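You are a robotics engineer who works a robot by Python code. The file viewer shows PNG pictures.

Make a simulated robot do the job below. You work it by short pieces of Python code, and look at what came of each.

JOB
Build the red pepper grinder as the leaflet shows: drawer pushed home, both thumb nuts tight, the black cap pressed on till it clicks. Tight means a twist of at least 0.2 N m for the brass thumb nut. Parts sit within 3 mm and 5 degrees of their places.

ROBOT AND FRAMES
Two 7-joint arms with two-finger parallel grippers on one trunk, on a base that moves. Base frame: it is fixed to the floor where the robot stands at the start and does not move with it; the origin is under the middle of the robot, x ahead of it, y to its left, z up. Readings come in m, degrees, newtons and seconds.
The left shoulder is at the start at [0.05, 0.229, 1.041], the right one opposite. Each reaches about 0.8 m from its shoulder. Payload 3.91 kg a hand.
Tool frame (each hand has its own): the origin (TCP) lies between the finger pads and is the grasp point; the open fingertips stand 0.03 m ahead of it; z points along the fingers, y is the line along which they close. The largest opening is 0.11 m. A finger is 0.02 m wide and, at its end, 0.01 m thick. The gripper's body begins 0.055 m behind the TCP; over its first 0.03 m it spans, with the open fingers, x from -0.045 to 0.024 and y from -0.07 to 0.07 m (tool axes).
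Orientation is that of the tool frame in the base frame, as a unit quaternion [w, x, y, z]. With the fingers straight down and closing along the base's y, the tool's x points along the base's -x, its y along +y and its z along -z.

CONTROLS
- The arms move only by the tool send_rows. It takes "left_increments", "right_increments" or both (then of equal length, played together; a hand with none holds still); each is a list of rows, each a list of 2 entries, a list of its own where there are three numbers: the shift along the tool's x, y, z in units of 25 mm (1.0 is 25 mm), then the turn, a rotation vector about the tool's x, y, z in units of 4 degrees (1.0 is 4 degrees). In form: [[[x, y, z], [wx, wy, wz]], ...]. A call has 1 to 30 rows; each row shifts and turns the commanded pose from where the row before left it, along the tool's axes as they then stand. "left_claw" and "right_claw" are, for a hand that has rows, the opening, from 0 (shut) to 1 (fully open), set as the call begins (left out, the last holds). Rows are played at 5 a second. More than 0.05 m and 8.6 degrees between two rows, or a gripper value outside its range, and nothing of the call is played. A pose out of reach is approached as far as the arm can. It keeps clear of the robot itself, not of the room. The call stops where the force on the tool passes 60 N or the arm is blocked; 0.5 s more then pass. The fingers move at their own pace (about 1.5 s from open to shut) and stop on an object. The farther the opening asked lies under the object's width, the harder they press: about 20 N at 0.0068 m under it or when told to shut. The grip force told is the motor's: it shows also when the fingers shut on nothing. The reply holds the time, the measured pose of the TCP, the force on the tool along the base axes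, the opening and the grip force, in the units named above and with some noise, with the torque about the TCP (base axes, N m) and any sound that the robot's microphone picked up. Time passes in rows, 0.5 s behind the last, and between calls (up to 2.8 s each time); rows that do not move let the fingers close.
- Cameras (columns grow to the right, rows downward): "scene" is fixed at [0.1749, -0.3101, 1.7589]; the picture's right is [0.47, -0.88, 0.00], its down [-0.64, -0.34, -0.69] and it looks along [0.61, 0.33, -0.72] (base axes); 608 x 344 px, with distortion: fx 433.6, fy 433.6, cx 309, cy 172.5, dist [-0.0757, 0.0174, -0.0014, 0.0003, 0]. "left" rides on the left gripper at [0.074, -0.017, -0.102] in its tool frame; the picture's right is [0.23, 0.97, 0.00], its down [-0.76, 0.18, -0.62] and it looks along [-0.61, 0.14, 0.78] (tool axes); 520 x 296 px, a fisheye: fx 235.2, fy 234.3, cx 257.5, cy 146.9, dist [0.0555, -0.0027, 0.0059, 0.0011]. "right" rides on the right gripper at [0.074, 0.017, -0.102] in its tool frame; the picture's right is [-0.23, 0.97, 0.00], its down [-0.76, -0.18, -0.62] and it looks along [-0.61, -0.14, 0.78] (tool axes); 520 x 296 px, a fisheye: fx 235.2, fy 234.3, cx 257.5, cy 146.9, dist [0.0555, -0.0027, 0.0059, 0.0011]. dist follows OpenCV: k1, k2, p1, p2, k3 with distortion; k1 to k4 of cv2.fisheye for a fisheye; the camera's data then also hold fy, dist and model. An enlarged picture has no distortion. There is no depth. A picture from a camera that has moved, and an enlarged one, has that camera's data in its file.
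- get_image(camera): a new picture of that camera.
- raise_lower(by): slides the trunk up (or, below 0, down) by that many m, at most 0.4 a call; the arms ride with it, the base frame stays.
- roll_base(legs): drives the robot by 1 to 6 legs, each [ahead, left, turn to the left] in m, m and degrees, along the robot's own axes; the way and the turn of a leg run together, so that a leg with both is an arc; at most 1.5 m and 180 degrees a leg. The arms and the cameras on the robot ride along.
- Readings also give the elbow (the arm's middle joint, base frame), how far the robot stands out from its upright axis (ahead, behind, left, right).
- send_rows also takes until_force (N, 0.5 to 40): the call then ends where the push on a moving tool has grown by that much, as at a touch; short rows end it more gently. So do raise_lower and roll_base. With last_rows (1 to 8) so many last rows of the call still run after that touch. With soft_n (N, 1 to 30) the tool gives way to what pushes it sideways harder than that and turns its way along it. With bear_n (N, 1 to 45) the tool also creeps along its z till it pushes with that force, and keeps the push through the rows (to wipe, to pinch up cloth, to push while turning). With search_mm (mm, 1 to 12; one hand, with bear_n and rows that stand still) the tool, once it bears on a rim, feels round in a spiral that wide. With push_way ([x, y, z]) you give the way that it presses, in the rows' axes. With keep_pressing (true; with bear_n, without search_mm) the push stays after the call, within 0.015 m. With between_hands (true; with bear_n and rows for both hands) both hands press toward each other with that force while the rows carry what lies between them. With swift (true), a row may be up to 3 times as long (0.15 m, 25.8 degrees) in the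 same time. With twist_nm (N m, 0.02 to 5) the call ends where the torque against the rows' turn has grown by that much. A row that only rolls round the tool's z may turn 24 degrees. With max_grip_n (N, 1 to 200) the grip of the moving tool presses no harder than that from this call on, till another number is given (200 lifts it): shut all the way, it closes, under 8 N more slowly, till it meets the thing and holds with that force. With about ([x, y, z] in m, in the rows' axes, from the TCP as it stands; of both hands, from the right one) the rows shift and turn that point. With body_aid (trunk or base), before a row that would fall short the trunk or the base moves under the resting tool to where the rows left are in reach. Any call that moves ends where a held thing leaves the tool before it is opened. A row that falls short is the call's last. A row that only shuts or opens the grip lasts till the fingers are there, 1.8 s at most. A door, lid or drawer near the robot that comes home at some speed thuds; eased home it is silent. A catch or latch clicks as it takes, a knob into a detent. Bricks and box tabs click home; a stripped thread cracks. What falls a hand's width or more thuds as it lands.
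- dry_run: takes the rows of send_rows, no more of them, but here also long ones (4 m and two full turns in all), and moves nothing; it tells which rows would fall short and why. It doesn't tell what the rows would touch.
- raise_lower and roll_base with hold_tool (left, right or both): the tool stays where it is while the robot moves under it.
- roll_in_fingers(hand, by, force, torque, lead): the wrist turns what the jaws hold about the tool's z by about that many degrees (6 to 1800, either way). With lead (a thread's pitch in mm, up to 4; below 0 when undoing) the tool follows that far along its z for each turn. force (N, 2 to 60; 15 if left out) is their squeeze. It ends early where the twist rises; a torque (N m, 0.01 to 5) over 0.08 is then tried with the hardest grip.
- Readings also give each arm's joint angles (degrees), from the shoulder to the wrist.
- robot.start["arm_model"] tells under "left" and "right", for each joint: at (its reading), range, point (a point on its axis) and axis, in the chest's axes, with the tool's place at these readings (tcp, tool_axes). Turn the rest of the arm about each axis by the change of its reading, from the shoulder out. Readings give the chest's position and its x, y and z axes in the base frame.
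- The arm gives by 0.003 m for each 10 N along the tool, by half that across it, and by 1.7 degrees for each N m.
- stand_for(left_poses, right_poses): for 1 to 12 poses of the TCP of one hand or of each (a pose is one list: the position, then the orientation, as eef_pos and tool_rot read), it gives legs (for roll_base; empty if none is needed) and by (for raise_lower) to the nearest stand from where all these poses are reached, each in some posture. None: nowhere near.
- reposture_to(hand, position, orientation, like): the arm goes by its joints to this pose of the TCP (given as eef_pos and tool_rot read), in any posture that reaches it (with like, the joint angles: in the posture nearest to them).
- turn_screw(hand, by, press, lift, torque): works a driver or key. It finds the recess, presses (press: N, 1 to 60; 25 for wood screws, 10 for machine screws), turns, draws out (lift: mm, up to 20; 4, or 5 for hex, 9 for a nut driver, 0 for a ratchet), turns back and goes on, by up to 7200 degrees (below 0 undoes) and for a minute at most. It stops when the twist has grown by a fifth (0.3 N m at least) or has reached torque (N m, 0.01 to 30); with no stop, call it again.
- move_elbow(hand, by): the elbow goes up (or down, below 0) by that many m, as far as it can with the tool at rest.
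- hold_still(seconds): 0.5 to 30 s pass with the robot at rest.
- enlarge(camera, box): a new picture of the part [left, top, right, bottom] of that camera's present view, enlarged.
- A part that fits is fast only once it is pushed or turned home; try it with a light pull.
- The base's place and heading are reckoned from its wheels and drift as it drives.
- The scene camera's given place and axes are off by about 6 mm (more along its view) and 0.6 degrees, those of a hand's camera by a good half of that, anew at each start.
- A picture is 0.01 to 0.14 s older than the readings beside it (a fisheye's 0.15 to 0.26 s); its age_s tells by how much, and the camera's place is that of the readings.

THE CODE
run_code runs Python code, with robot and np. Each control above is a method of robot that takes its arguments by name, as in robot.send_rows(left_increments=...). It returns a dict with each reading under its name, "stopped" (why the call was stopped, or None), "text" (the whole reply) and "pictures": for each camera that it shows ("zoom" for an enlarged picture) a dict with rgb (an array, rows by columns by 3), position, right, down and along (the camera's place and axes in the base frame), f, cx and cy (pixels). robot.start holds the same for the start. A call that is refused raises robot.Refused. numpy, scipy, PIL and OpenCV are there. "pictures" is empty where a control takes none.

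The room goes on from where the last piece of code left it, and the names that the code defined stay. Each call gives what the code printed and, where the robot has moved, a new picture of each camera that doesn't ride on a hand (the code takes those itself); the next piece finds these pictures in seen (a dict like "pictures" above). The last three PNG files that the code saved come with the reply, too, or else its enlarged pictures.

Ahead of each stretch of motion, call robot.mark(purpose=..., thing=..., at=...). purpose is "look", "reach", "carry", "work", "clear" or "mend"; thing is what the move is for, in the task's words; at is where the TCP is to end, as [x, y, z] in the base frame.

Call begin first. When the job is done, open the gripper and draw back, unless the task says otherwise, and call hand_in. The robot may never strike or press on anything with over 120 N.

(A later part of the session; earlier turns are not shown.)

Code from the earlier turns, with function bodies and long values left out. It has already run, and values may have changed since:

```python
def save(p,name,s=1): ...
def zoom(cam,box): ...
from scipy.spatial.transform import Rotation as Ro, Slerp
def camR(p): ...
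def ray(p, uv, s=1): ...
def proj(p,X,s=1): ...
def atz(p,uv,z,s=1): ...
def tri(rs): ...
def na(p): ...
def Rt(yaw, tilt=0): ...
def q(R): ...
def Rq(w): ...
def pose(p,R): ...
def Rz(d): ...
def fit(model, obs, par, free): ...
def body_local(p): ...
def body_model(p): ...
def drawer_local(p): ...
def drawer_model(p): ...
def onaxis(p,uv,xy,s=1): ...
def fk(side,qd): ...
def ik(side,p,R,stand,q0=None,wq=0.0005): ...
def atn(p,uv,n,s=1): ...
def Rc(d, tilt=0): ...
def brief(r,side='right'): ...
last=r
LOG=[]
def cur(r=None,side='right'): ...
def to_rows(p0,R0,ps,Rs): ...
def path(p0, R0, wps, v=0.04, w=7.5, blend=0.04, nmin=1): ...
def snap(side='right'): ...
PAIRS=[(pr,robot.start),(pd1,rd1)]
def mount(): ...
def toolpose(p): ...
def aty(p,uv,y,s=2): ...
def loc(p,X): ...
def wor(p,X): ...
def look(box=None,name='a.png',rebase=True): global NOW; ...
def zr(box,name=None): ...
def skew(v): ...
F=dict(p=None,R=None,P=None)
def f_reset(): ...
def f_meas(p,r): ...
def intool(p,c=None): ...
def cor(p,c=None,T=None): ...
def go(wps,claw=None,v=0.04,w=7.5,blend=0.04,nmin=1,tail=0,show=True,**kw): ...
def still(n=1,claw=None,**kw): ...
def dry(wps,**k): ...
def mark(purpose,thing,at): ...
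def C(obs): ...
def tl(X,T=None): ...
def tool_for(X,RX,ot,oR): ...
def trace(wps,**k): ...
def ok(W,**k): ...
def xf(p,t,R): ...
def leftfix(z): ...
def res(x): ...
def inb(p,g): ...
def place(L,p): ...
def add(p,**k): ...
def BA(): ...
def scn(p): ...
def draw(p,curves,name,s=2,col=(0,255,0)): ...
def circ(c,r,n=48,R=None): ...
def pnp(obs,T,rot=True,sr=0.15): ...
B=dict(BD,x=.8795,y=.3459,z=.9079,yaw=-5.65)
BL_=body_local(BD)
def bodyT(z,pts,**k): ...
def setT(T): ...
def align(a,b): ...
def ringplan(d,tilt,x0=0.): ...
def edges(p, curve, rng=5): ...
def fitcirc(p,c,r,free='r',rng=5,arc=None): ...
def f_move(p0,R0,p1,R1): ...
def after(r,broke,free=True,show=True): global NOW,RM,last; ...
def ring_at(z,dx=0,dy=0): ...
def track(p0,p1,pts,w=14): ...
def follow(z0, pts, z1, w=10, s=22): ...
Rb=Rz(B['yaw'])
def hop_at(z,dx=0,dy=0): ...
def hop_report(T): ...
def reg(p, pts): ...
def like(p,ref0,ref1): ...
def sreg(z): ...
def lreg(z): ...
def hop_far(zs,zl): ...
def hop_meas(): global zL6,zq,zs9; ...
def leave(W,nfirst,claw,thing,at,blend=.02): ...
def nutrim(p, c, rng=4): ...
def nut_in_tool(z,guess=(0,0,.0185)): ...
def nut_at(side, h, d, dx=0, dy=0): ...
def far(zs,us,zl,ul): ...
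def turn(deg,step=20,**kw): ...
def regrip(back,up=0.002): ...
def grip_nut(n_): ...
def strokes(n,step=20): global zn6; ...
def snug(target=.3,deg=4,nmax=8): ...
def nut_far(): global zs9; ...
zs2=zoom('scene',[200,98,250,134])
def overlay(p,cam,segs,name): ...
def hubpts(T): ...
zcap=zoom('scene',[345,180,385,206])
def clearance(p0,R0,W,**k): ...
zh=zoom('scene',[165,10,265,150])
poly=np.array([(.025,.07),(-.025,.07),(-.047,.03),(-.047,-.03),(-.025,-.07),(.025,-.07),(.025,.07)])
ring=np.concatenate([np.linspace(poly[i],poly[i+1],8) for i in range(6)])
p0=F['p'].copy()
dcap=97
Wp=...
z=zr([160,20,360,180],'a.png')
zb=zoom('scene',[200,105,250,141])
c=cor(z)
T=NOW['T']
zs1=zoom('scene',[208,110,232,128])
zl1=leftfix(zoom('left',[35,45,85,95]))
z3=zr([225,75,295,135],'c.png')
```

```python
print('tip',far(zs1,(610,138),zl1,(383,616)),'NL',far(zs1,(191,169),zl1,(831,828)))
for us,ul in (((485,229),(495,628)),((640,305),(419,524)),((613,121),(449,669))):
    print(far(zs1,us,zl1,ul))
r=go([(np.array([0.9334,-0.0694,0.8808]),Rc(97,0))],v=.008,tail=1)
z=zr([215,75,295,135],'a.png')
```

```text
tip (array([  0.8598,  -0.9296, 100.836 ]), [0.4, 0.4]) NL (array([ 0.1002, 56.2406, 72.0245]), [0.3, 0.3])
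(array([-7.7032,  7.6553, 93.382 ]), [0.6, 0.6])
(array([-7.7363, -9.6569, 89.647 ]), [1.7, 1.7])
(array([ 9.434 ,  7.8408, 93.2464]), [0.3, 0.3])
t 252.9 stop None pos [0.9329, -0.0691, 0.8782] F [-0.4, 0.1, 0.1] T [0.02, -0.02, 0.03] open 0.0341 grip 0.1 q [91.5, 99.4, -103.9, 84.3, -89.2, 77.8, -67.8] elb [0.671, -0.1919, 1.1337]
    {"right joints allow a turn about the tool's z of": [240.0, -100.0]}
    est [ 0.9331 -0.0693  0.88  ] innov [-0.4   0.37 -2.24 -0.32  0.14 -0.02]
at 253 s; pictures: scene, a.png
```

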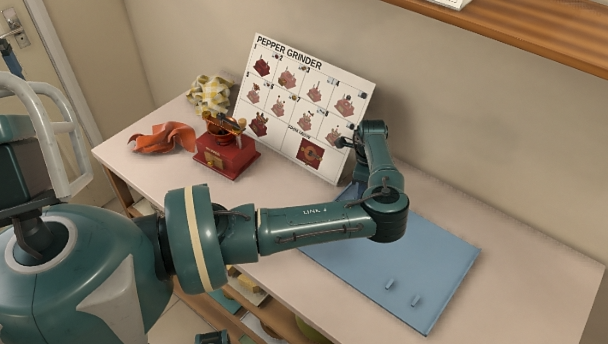

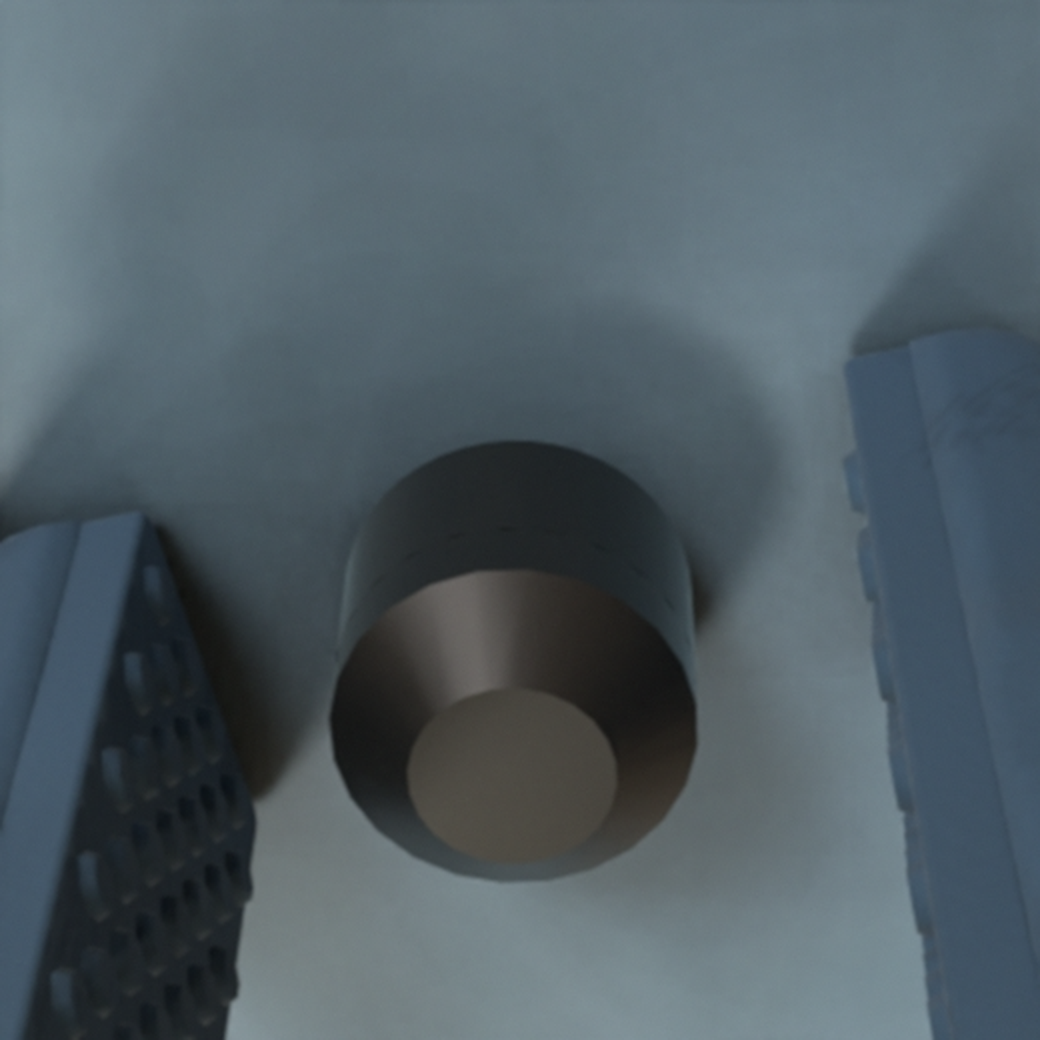

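```python
zcap1=z; ci=intool(z)
c1,r1=fitcirc(ci,atz(ci,(513,775),.015,2),.005,free='z')
c2,r2=fitcirc(ci,atz(ci,(514,724),.019,2),.009,free='z')
c3,r3=fitcirc(ci,c2+[0,0,.013],.009,free='none',arc=(10,60))
ci0=intool(z3)
d1,_=fitcirc(ci0,atz(ci0,(503,476),.044,2),.005,free='z')
d2,_=fitcirc(ci0,atz(ci0,(504,432),.048,2),.009,free='z')
# fingertip corners (x=+0.010)
for u in ((846,361),(143,512)):
    o,d=ray(ci,u,2); print((o+d*(0.010-o[0])/d[0])*1000)
```

```text
circle [-0.0005 -0.001   0.015 ] r mm 5.0 n 72 med 0.015
circle [-0.0007 -0.001   0.0193] r mm 9.0 n 72 med 0.022
circle [-0.0006 -0.001   0.0323] r mm 9.0 n 25 med 0.009
circle [-0.0005  0.0019  0.0433] r mm 5.0 n 72 med 0.011
circle [-0.0007  0.0019  0.0478] r mm 9.0 n 72 med 0.019
[10.     18.0862 29.411 ]
[ 10.     -17.7514  29.466 ]
at 253 s; pictures: none, as the robot has not moved
```

```python
r=still(1,claw=0)
z=zr([215,75,295,135],'a.png'); ci=intool(z)
c1,r1=fitcirc(ci,np.array([-.0005,0,.015]),.005,free='z')
Ct=np.array([c1[0]-.0001,c1[1],.015]); Cb=Ct+[0,0,.0172]
TIP=np.array([0.0007,-0.0011,0.101])
Rq=Rc(174.35+1.5,0)
pq=wor(B,TIP+[0,0,.02])-Rq.apply(Cb); print(pq)
p0=F['p'].copy()
Wq=[(p0+[0,0,.05],F['R']),(np.array([0.875,0.06,1.07]),Rc(125,0)),(pq+[0,-.03,.03],Rc(172,0)),(pq,Rq)]
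print(clearance(F['p'],F['R'],Wq,blend=.025,v=.035)); ok(Wq,blend=.025,v=.035)
p,R=F['p'].copy(),F['R']
for s,wv in path(p,R,Wq,blend=.025,v=.035):
    p=p+R.apply(np.array(s)*.025); R=R*Ro.from_rotvec(np.array(wv)*4,degrees=True); print(loc(B,p+R.apply(Cb))*1000)
```

```text
t 253.7 stop None pos [0.9329, -0.069, 0.8782] F [-0.2, -0.1, -0.4] T [-0.03, 0.0, -0.03] open 0.0172 grip 20.2 q [91.5, 99.4, -103.9, 84.3, -89.2, 77.8, -67.8] elb [0.671, -0.1919, 1.1337]
    {'left_mean force': [-0.18, -0.06, 0.01], 'right_mean force': [0.02, -0.3, 0.55], "right joints allow a turn about the tool's z of": [240.0, -100.0]}
    est [ 0.9331 -0.0692  0.8797] innov [-0.12  0.35 -1.42 -0.3   0.08 -0.  ]
circle [-0.0007  0.      0.0142] r mm 5.0 n 71 med 0.018
[0.8793 0.3448 1.0611]
[0.033 0.032 0.028 0.042 0.054 0.078 0.103 0.126 0.141 0.149 0.157 0.166 0.174 0.183 0.192 0.193 0.188 0.185]
18 every row is in reach
[  94.333  -408.6385  -49.0179]
[  93.8539 -407.8038  -26.6054]
[  87.5803 -396.7939    2.3266]
[  75.8187 -376.1525   26.6342]
[  63.7849 -355.035    50.7157]
[  51.7482 -333.9118   74.7973]
[  39.7083 -312.7832   98.8789]
[  28.4713 -290.5322  121.1199]
[  22.2753 -261.2937  131.8659]
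[  19.5282 -227.2647  134.734 ]
[  16.793  -193.2029  137.5578]
[  14.0497 -159.136   140.3817]
[  11.2976 -125.0649  143.2056]
[  8.5365 -90.9906 146.0294]
[  5.766  -56.9142 148.8533]
[  3.1239 -26.2413 142.4223]
[  1.4944  -9.1412 129.0659]
[  0.7  -1.1 121. ]
at 254 s; pictures: scene, a.png
```

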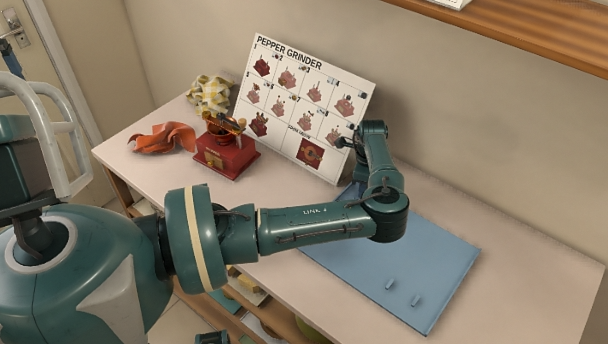

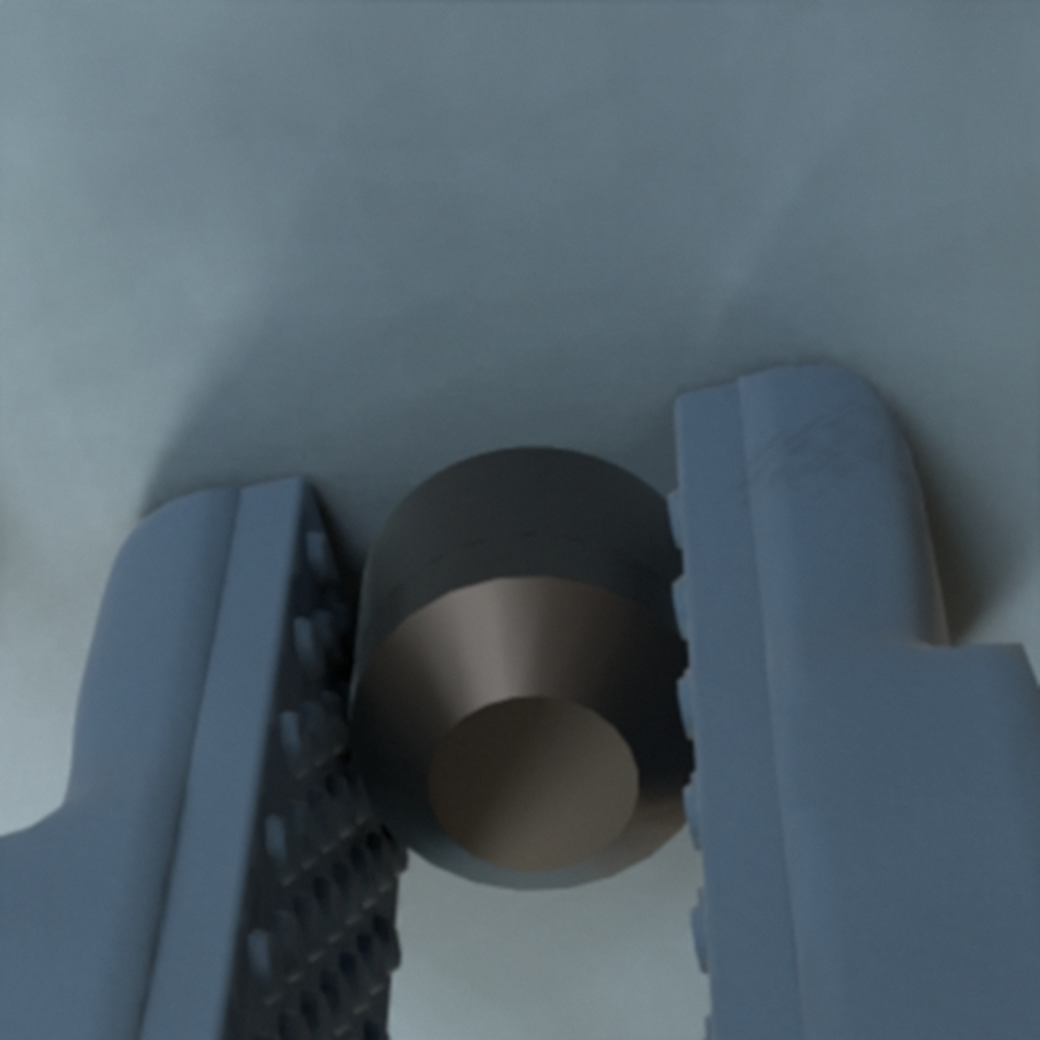

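```python
Ct=np.array([-.0011,0,.015]); Cb=Ct+[0,0,.0172]
pq=wor(B,TIP+[0,0,.019])-Rq.apply(Cb)
mark('carry','black cap',wor(B,TIP+[0,0,-.008])-Rq.apply(Cb))
Wq=[(p0+[0,0,.05],F['R']),(np.array([0.875,0.06,1.07]),Rc(125,0)),(pq+[0,-.02,.032],Rc(173,0)),(pq,Rq)]
r=go(Wq,blend=.025,v=.035,tail=2)
z=zr([140,20,380,200],'a.png'); z2=zr([215,65,295,135],'b.png')
zs2=zoom('scene',[205,100,241,126]); save(zs2,'c.png',2)
```

```text
Traceback (most recent call last):
  File "code128", line 5, in <module>
    r=go(Wq,blend=.025,v=.035,tail=2)
  File "code26", line 47, in go
    return after(r,bool(r['stopped']) or 'bear_n' in kw or 'soft_n' in kw,show=show)
  File "code56", line 14, in after
    a,Ra=toolpose(NOW); b,Rb_=cur(r); raw=((a+b)/2,Ro.concatenate([Ra,Rb_]).mean())
                              ~~~^^^
  File "code16", line 5, in cur
    r=r or last; return np.array(r[side+'_eef_pos'],float),Rq(r[side+'_tool_rot'])
                                                           ~~^^^^^^^^^^^^^^^^^^^^^
TypeError: 'scipy.spatial.transform._rotation.Rotation' object is not callable
at 258 s; pictures: scene
```

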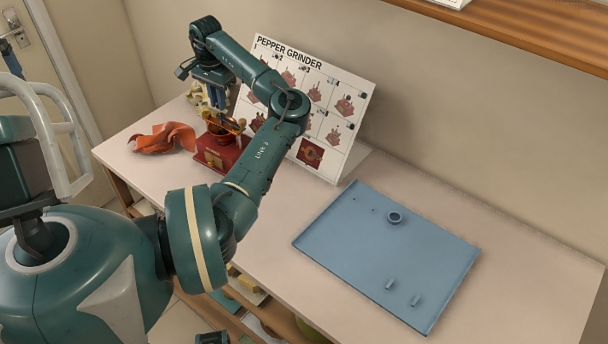

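```python
Rcap=Rq
def Rq(q): return Ro.from_quat([q[1],q[2],q[3],q[0]])
F['L']=0.5; LOG.pop(); PAIRS.pop()
r=after(last,bool(last['stopped']))
z=zr([140,20,380,200],'a.png'); z2=zr([215,65,295,135],'b.png')
zs2=zoom('scene',[205,100,241,126]); save(zs2,'c.png',2)
```

```text
t 257.8 stop None pos [0.8791, 0.3449, 1.0598] F [0.3, 0.5, -0.6] T [0.02, -0.01, -0.01] open 0.0176 grip 20.0 q [100.1, 44.2, -85.5, 73.8, -86.2, 103.1, -100.9] elb [0.7827, 0.0664, 1.1803]
    {'left_mean force': [0.14, 0.12, -0.23], 'right_mean force': [-0.13, 0.29, -0.08], "right joints allow a turn about the tool's z of": [270.0, -70.0]}
    est [0.879  0.3448 1.06  ] innov [-0.55 -0.12 -0.43 -0.11  0.05 -0.08]
at 258 s; pictures: a.png, b.png, c.png
```

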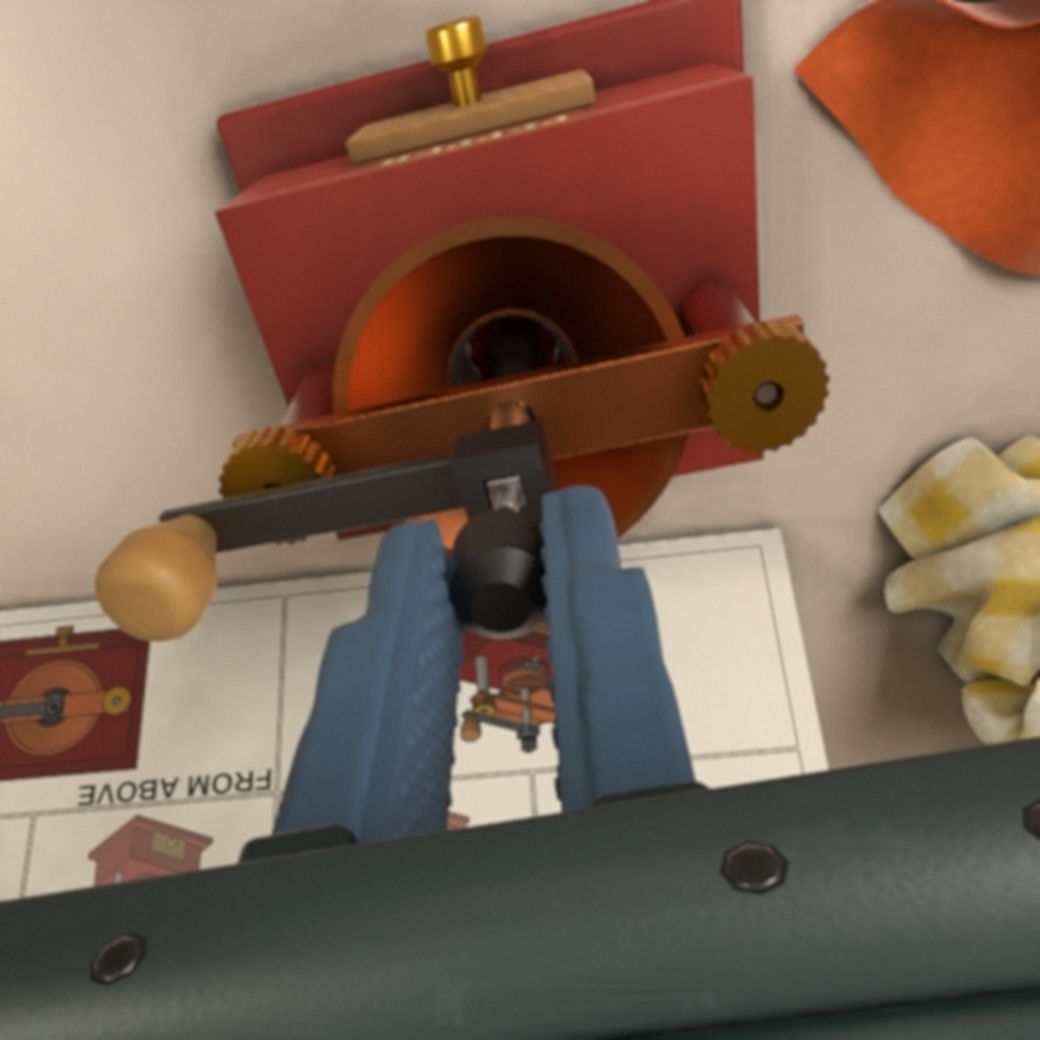

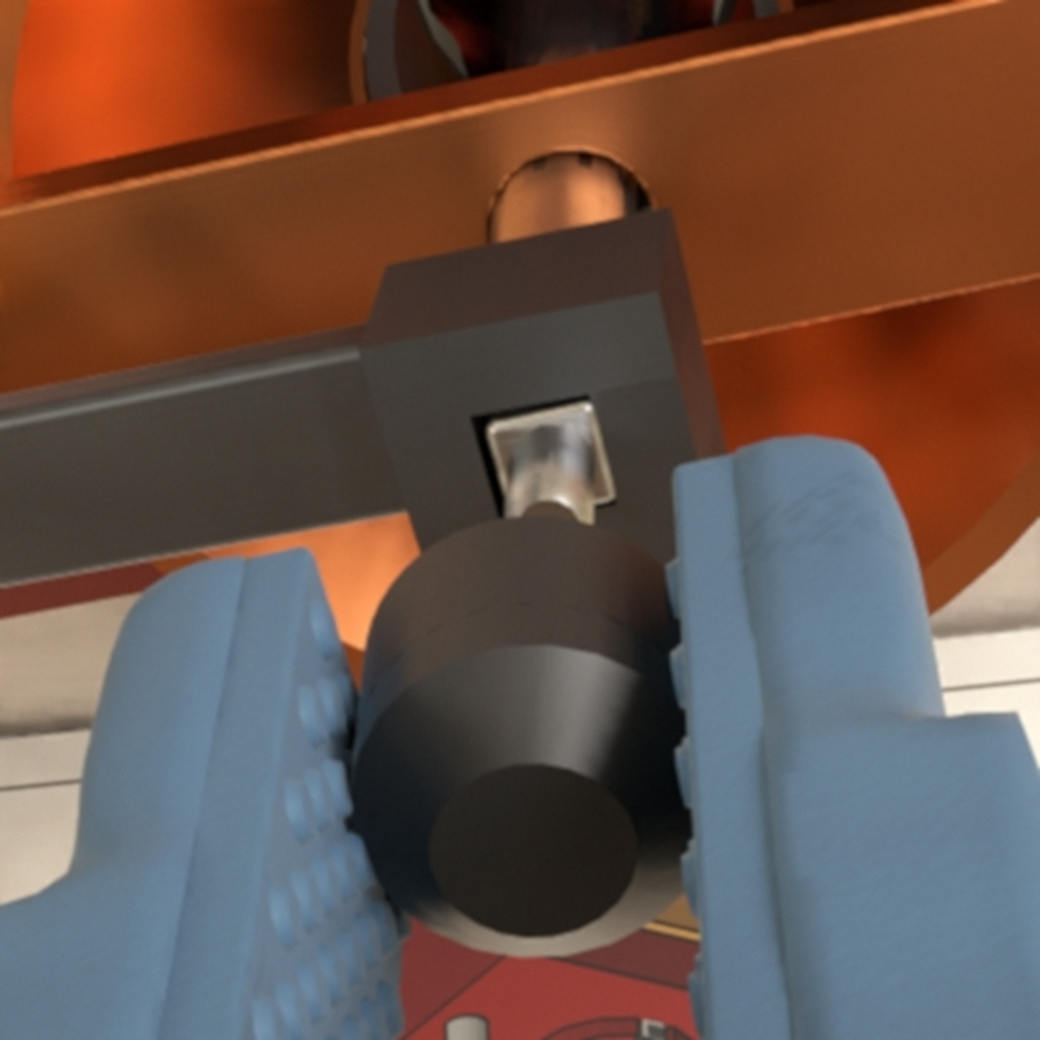

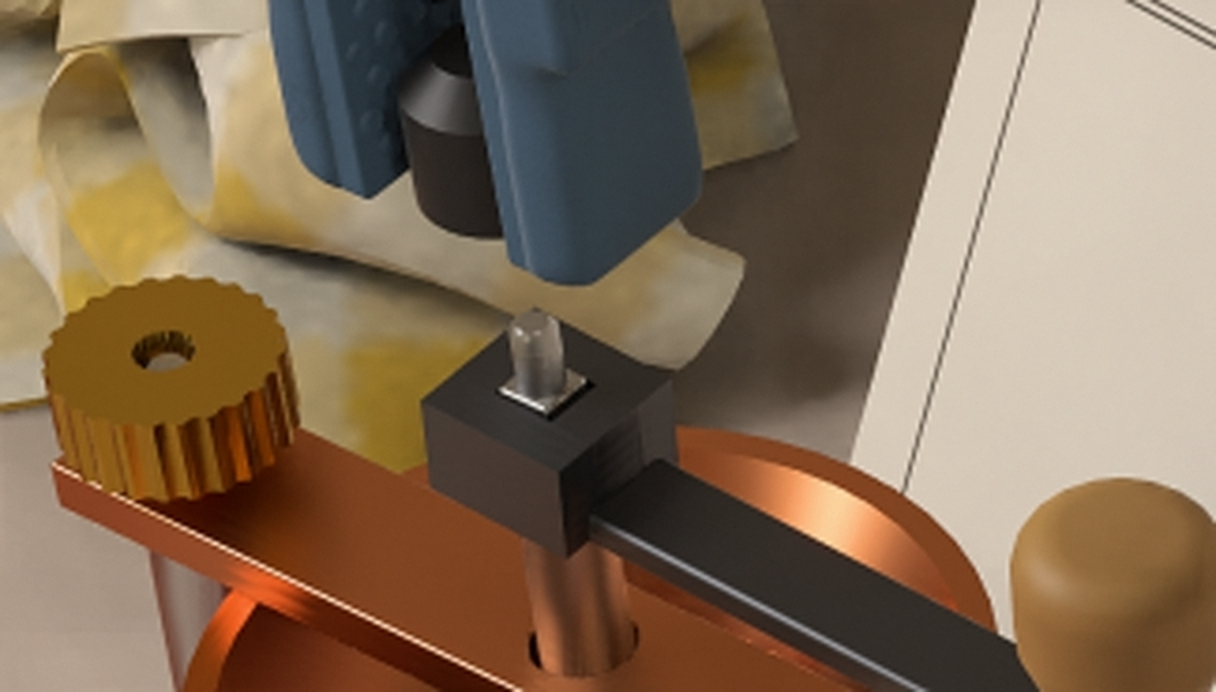

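```python
ci=intool(z2)
k1,_=fitcirc(ci,np.array([-.001,0,.015]),.005,free='none')
k3,_=fitcirc(ci,np.array([-.001,0,.0322]),.009,free='none',arc=(0,50))
print(atz(ci,(533,849),.015,2)*1000, atz(ci,(533,516),.0322,2)*1000)
T=pnp([(z,wor(B,BL_['FL']),np.array((753,77))),(z,wor(B,BL_['FR']),np.array((216,213))),(z,wor(B,BL_['BL']),np.array((763,459))),(z,wor(B,BL_['BR']),np.array((338,539))),(z,wor(B,BL_['NL']),np.array((768,394)))],z['main']['T'])
print(T[0], 'cap bottom',loc(B,T[0]+T[1].apply(Cb))*1000, 'lean',np.degrees(T[1].apply([0,0,1])[:2]))
cc=cor(z2,None,T)
SQT=[atz(cc,u,B['z']+.0925,2) for u in [(485,422),(592,400),(616,501)]]; print('square top',loc(B,(SQT[0]+SQT[2])/2)*1000,np.linalg.norm(SQT[0]-SQT[1]))
HUB=[atz(cc,(387,267),B['z']+.0795,2),atz(cc,(670,209),B['z']+.081,2)]; print([loc(B,h)*1000 for h in HUB])
def cappts(T):
    return [T[0]+T[1].apply(Ct+[rr*np.cos(a),rr*np.sin(a),zz]) for rr,zz in ((.005,0),(.009,.0042),(.009,.0172)) for a in np.arange(16)*np.pi/8]
tipp=[wor(B,TIP+[.0025*np.cos(a),.0025*np.sin(a),zz]) for zz in (-.001,-.0085) for a in np.arange(8)*np.pi/4]
overlay(zs2,sreg(zs2),[(cappts(T),'red'),(tipp,'lime')],'a.png')
zl3=leftfix(zoom('left',[36,62,66,92])); overlay(zl3,lreg(zl3),[(cappts(T),'red'),(tipp,'lime')],'b.png')
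```

```text
circle [-0.0012 -0.0002  0.015 ] r mm 5.0 n 71 med 0.023
circle [-0.001  -0.0002  0.0322] r mm 9.0 n 20 med 0.02
[-0.9767 -0.1155 15.    ] [ 7.7034  1.8266 32.2   ]
pnp [-0.27 -0.37  0.32  0.04  0.08 -0.07] rms 0.83
[0.8782 0.3443 1.06  ] cap bottom [ -0.1349  -1.7162 119.8843] lean [-0.1311 -0.0754]
square top [ 1.2589 -1.507  92.5   ] 0.006552788515616318
[array([ -7.5891, -10.1794,  79.5   ]), array([-8.1808,  7.8615, 81.    ])]
at 258 s; pictures: a.png, b.png
```

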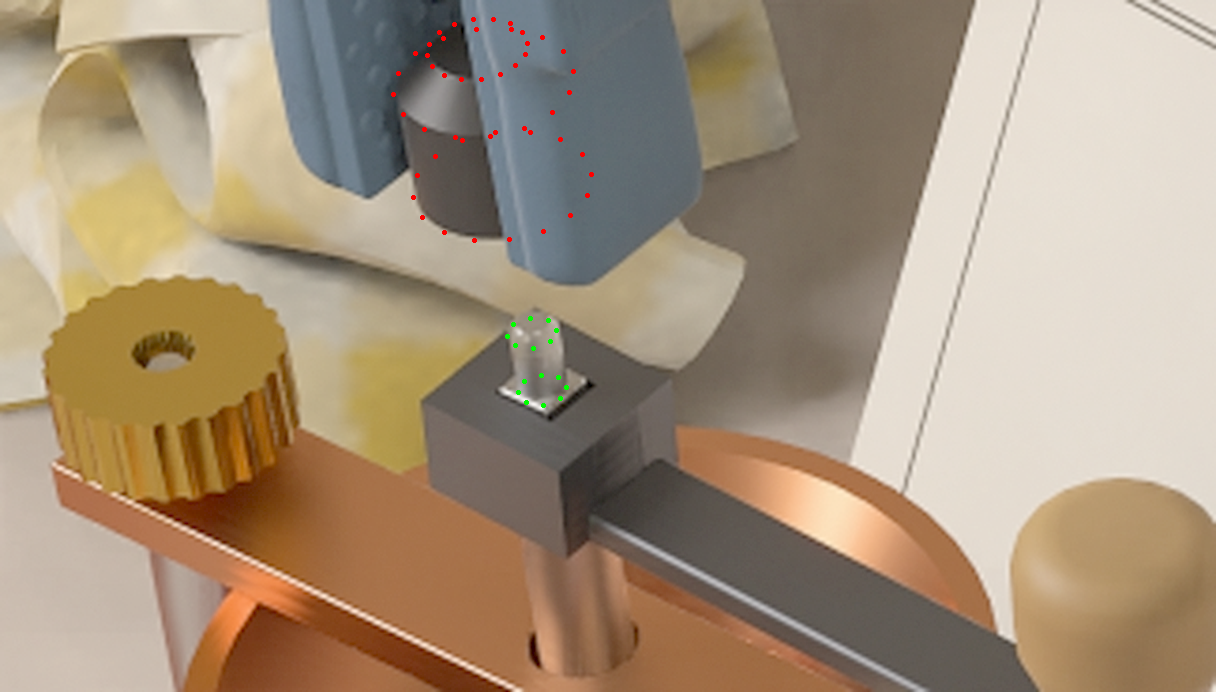

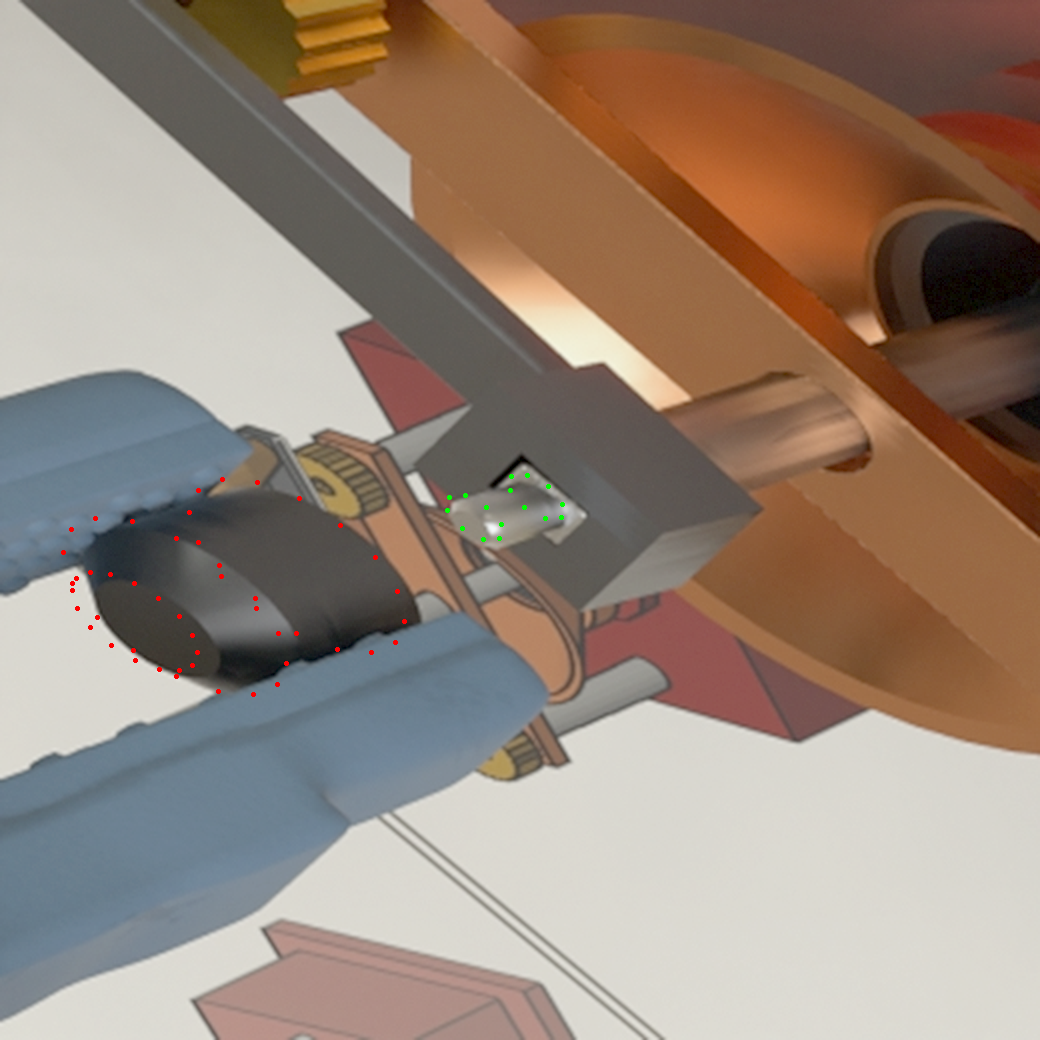

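```python
p0=F['p'].copy(); T_h=T
r=go([(p0+Rb.apply([.0004,.0003,-.0162]),F['R'])],v=.005,tail=1)
z=zr([140,20,380,200],'c.png'); z2=zr([215,65,295,135])
Tn=(T[0]+Rb.apply([.0004,.0003,-.0162])+Rb.apply([.0008,.0004,-.0013]),T[1])
zs2=zoom('scene',[208,104,232,122]); overlay(zs2,sreg(zs2),[(cappts(Tn),'red'),(tipp,'lime')],'a.png')
zl3=leftfix(zoom('left',[39,66,61,88])); overlay(zl3,lreg(zl3),[(cappts(Tn),'red'),(tipp,'lime')],'b.png')
print(loc(B,Tn[0]+Tn[1].apply(Cb))*1000)
```

```text
t 259.5 stop None pos [0.8795, 0.3459, 1.0446] F [0.5, -0.3, 0.8] T [-0.02, -0.02, -0.01] open 0.0176 grip 20.3 q [98.5, 44.4, -85.8, 74.3, -86.8, 101.5, -100.8] elb [0.7852, 0.0682, 1.1757]
    {"right joints allow a turn about the tool's z of": [270.0, -70.0]}
    est [0.8796 0.3454 1.0439] innov [ 0.19  0.94  0.37 -0.15 -0.01 -0.24]
[  1.0651  -1.0162 102.3843]
at 260 s; pictures: scene, c.png, a.png, b.png
```

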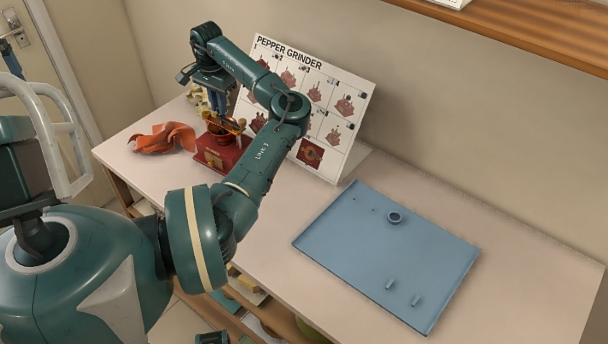

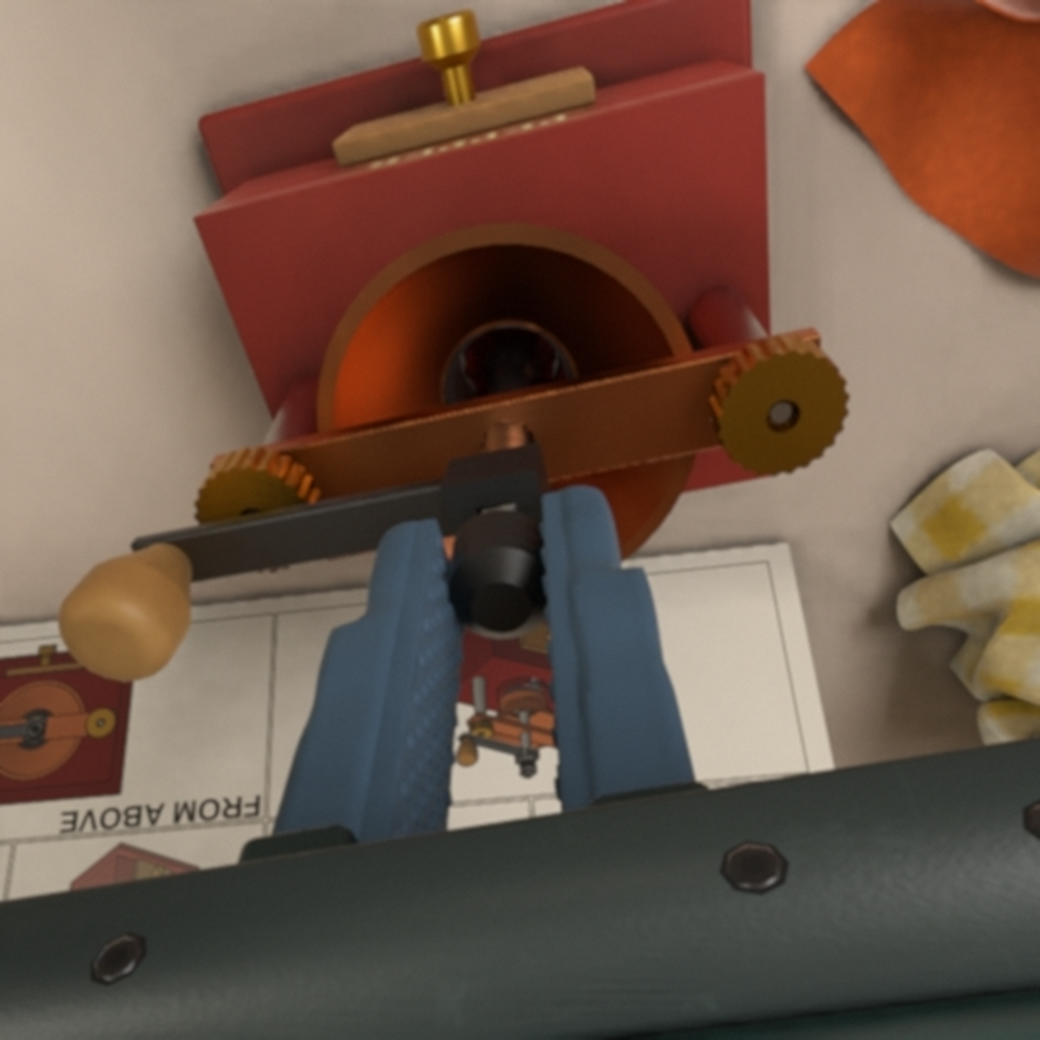

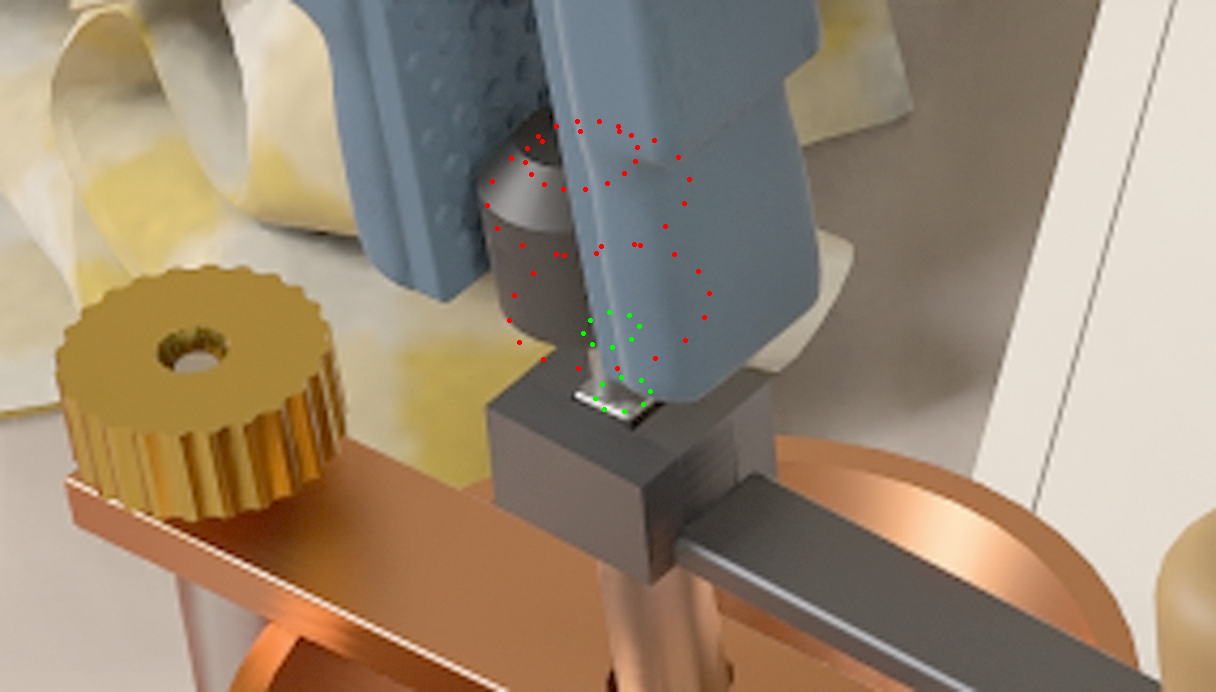

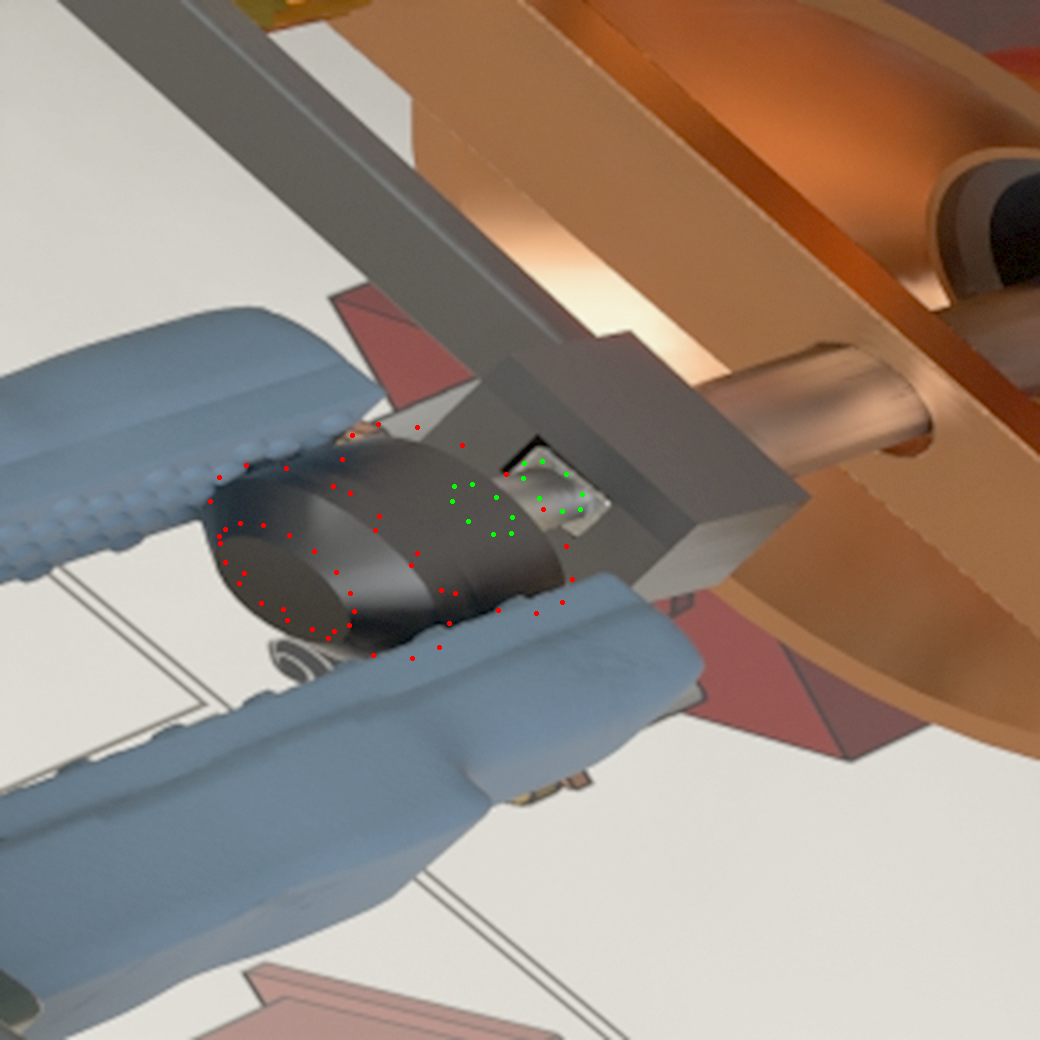

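```python
T=pnp([(z,wor(B,BL_['FL']),np.array((764,73))),(z,wor(B,BL_['FR']),np.array((195,219))),(z,wor(B,BL_['NL']),np.array((783,414)))],z['main']['T'])
print(T[0], 'cap bottom',loc(B,T[0]+T[1].apply(Cb))*1000, 'lean',np.degrees(T[1].apply([0,0,1])[:2]))
def jac(cam,Xw): return np.array([(proj(cam,Xw+Rb.apply(e)*.001,2)[0]-proj(cam,Xw,2)[0]) for e in np.eye(3)]).T
Xc=Tn[0]+Tn[1].apply(Cb)
Js,Jl=jac(sreg(zs2),Xc),jac(lreg(zl3),Xc); print(Js,Jl)
# circle fits in the far cameras
top=Tn[0]+Tn[1].apply(Ct)
a1,_=fitcirc(lreg(zl3),atz(lreg(zl3),(284,589),top[2],2),.005,free='none',rng=3); print('left',proj(lreg(zl3),a1,2)-proj(lreg(zl3),top,2))
for bs,bl in (((-9,-24),(-4,11)),((-10,-21),(-7,2))):
    s=np.linalg.lstsq(np.r_[Js,Jl],np.r_[bs,bl],rcond=None); print(loc(B,Xc)*1000+s[0],s[1])
print('square',far(zs2,(572,397),zl3,(611,502)),far(zs2,(628,421),zl3,(544,447)))
save(z2,'a.png',2); overlay(z2,cor(z2,None,T),[(SQT+HUB,'lime')],'a.png')
```

```text
pnp [-0.08 -0.88  1.13  0.03  0.05 -0.25] rms 0.81
[0.8795 0.3445 1.045 ] cap bottom [  1.1905  -1.3855 104.9026] lean [-0.0548 -0.0081]
[[ 7.4432 -8.3048 -1.608 ]
 [-5.7635 -3.9089 -8.7095]] [[-5.5639 11.4995 -9.607 ]
 [ 4.8496  9.3858  3.2292]]
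circle [0.8824 0.3449 1.0275] r mm 5.0 n 65 med 0.032
left [[-7.1608 12.5238]]
[  1.1534  -0.0687 104.1452] [43.271]
[  0.4386  -0.5852 104.3386] [76.1769]
square (array([-2.495 ,  2.3755, 92.5879]), [0.2, 0.2]) (array([-1.8404, -3.7164, 92.1176]), [0.2, 0.2])
at 260 s; pictures: a.png
```

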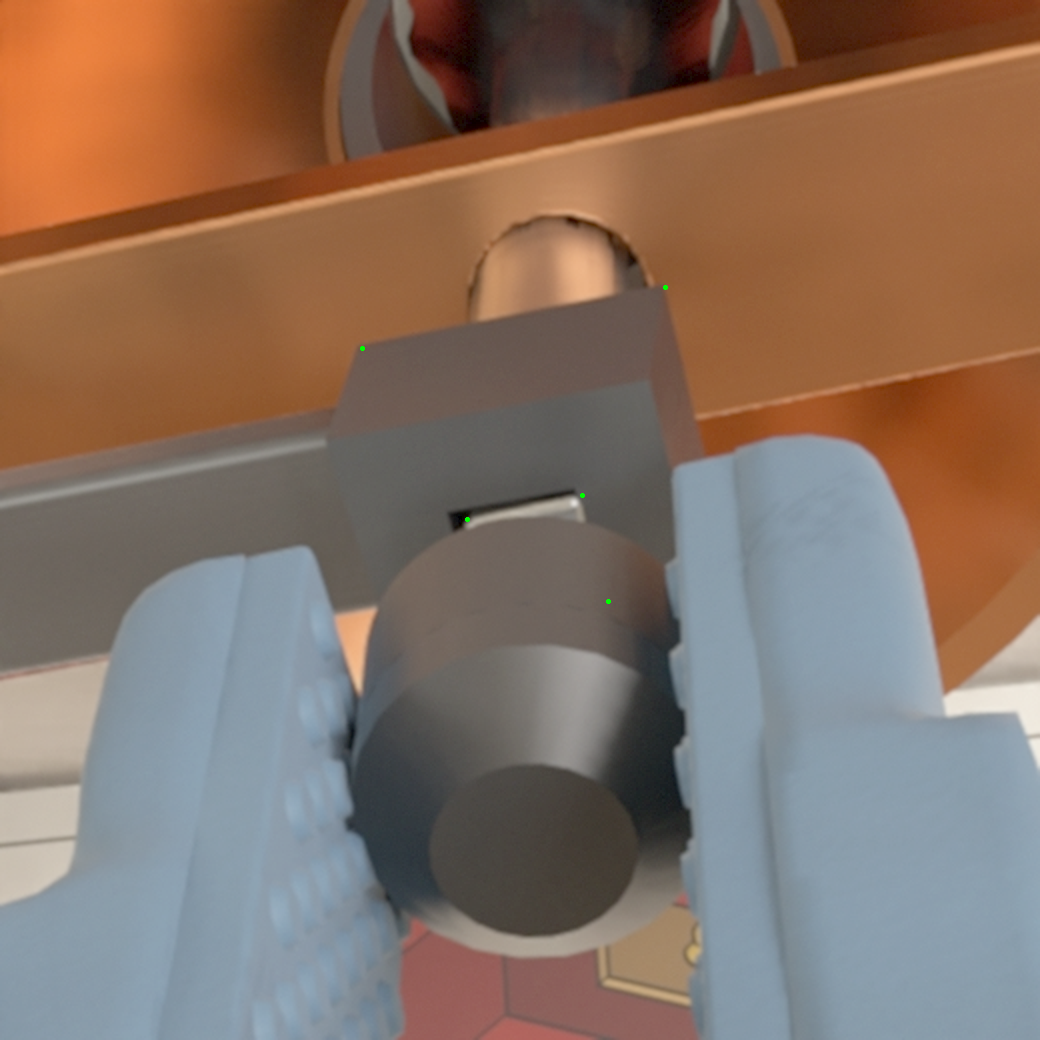

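```python
p0=F['p'].copy(); p_above=p0.copy()
dl=Rb.apply([-.0001,-.0003,0])
r=go([(p0+dl+[0,0,-.002],F['R']),(p0+dl+[0,0,-.0125],F['R'])],v=.0015,blend=.001,until_force=3.0)
print(r['text'][-400:])
z=zr([140,20,380,200]); z2=zr([215,65,295,135],'c.png')
zs2=zoom('scene',[208,104,232,122]); overlay(zs2,sreg(zs2),[(tipp,'lime')],'a.png')
zl3=leftfix(zoom('left',[39,66,61,88])); overlay(zl3,lreg(zl3),[(tipp,'lime')],'b.png')
```

```text
t 262.1 stop stopped in row 10 (right hand): the force on the tool changed by as much as was asked; the commanded pose now lies on the row's line, as far along as the tool got pos [0.8799, 0.3472, 1.0341] F [-0.1, -0.5, 0.5] T [0.01, 0.0, -0.03] open 0.0176 grip 19.9 q [97.5, 44.5, -86.0, 74.6, -87.2, 100.4, -100.7] elb [0.7822, 0.0673, 1.1732]
    {"right joints allow a turn about the tool's z of": [270.0, -70.0], 'stopped in row 10 (right hand)': "the force on the tool changed by as much as was asked; the commanded pose now lies on the row's line, as far along as the tool got"}
    est [0.8798 0.3471 1.0337] innov [0. 0. 0. 0. 0. 0.]
 (down, up): [-0.358, 0.145]
robot x, y, heading: [0.2768, 0.1771, 44.4]
stands out: [0.605, 0.295, 0.409, 0.494]
chest position: [0.2807, 0.178, 1.1383]
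chest axes: [[0.7141, 0.7001, 0.0001], [-0.7001, 0.7141, 0.0], [-0.0001, 0.0, 1.0]]
stopped in row 10 (right hand): the force on the tool changed by as much as was asked; the commanded pose now lies on the row's line, as far along as the tool got
at 262 s; pictures: scene, c.png, a.png, b.png
```

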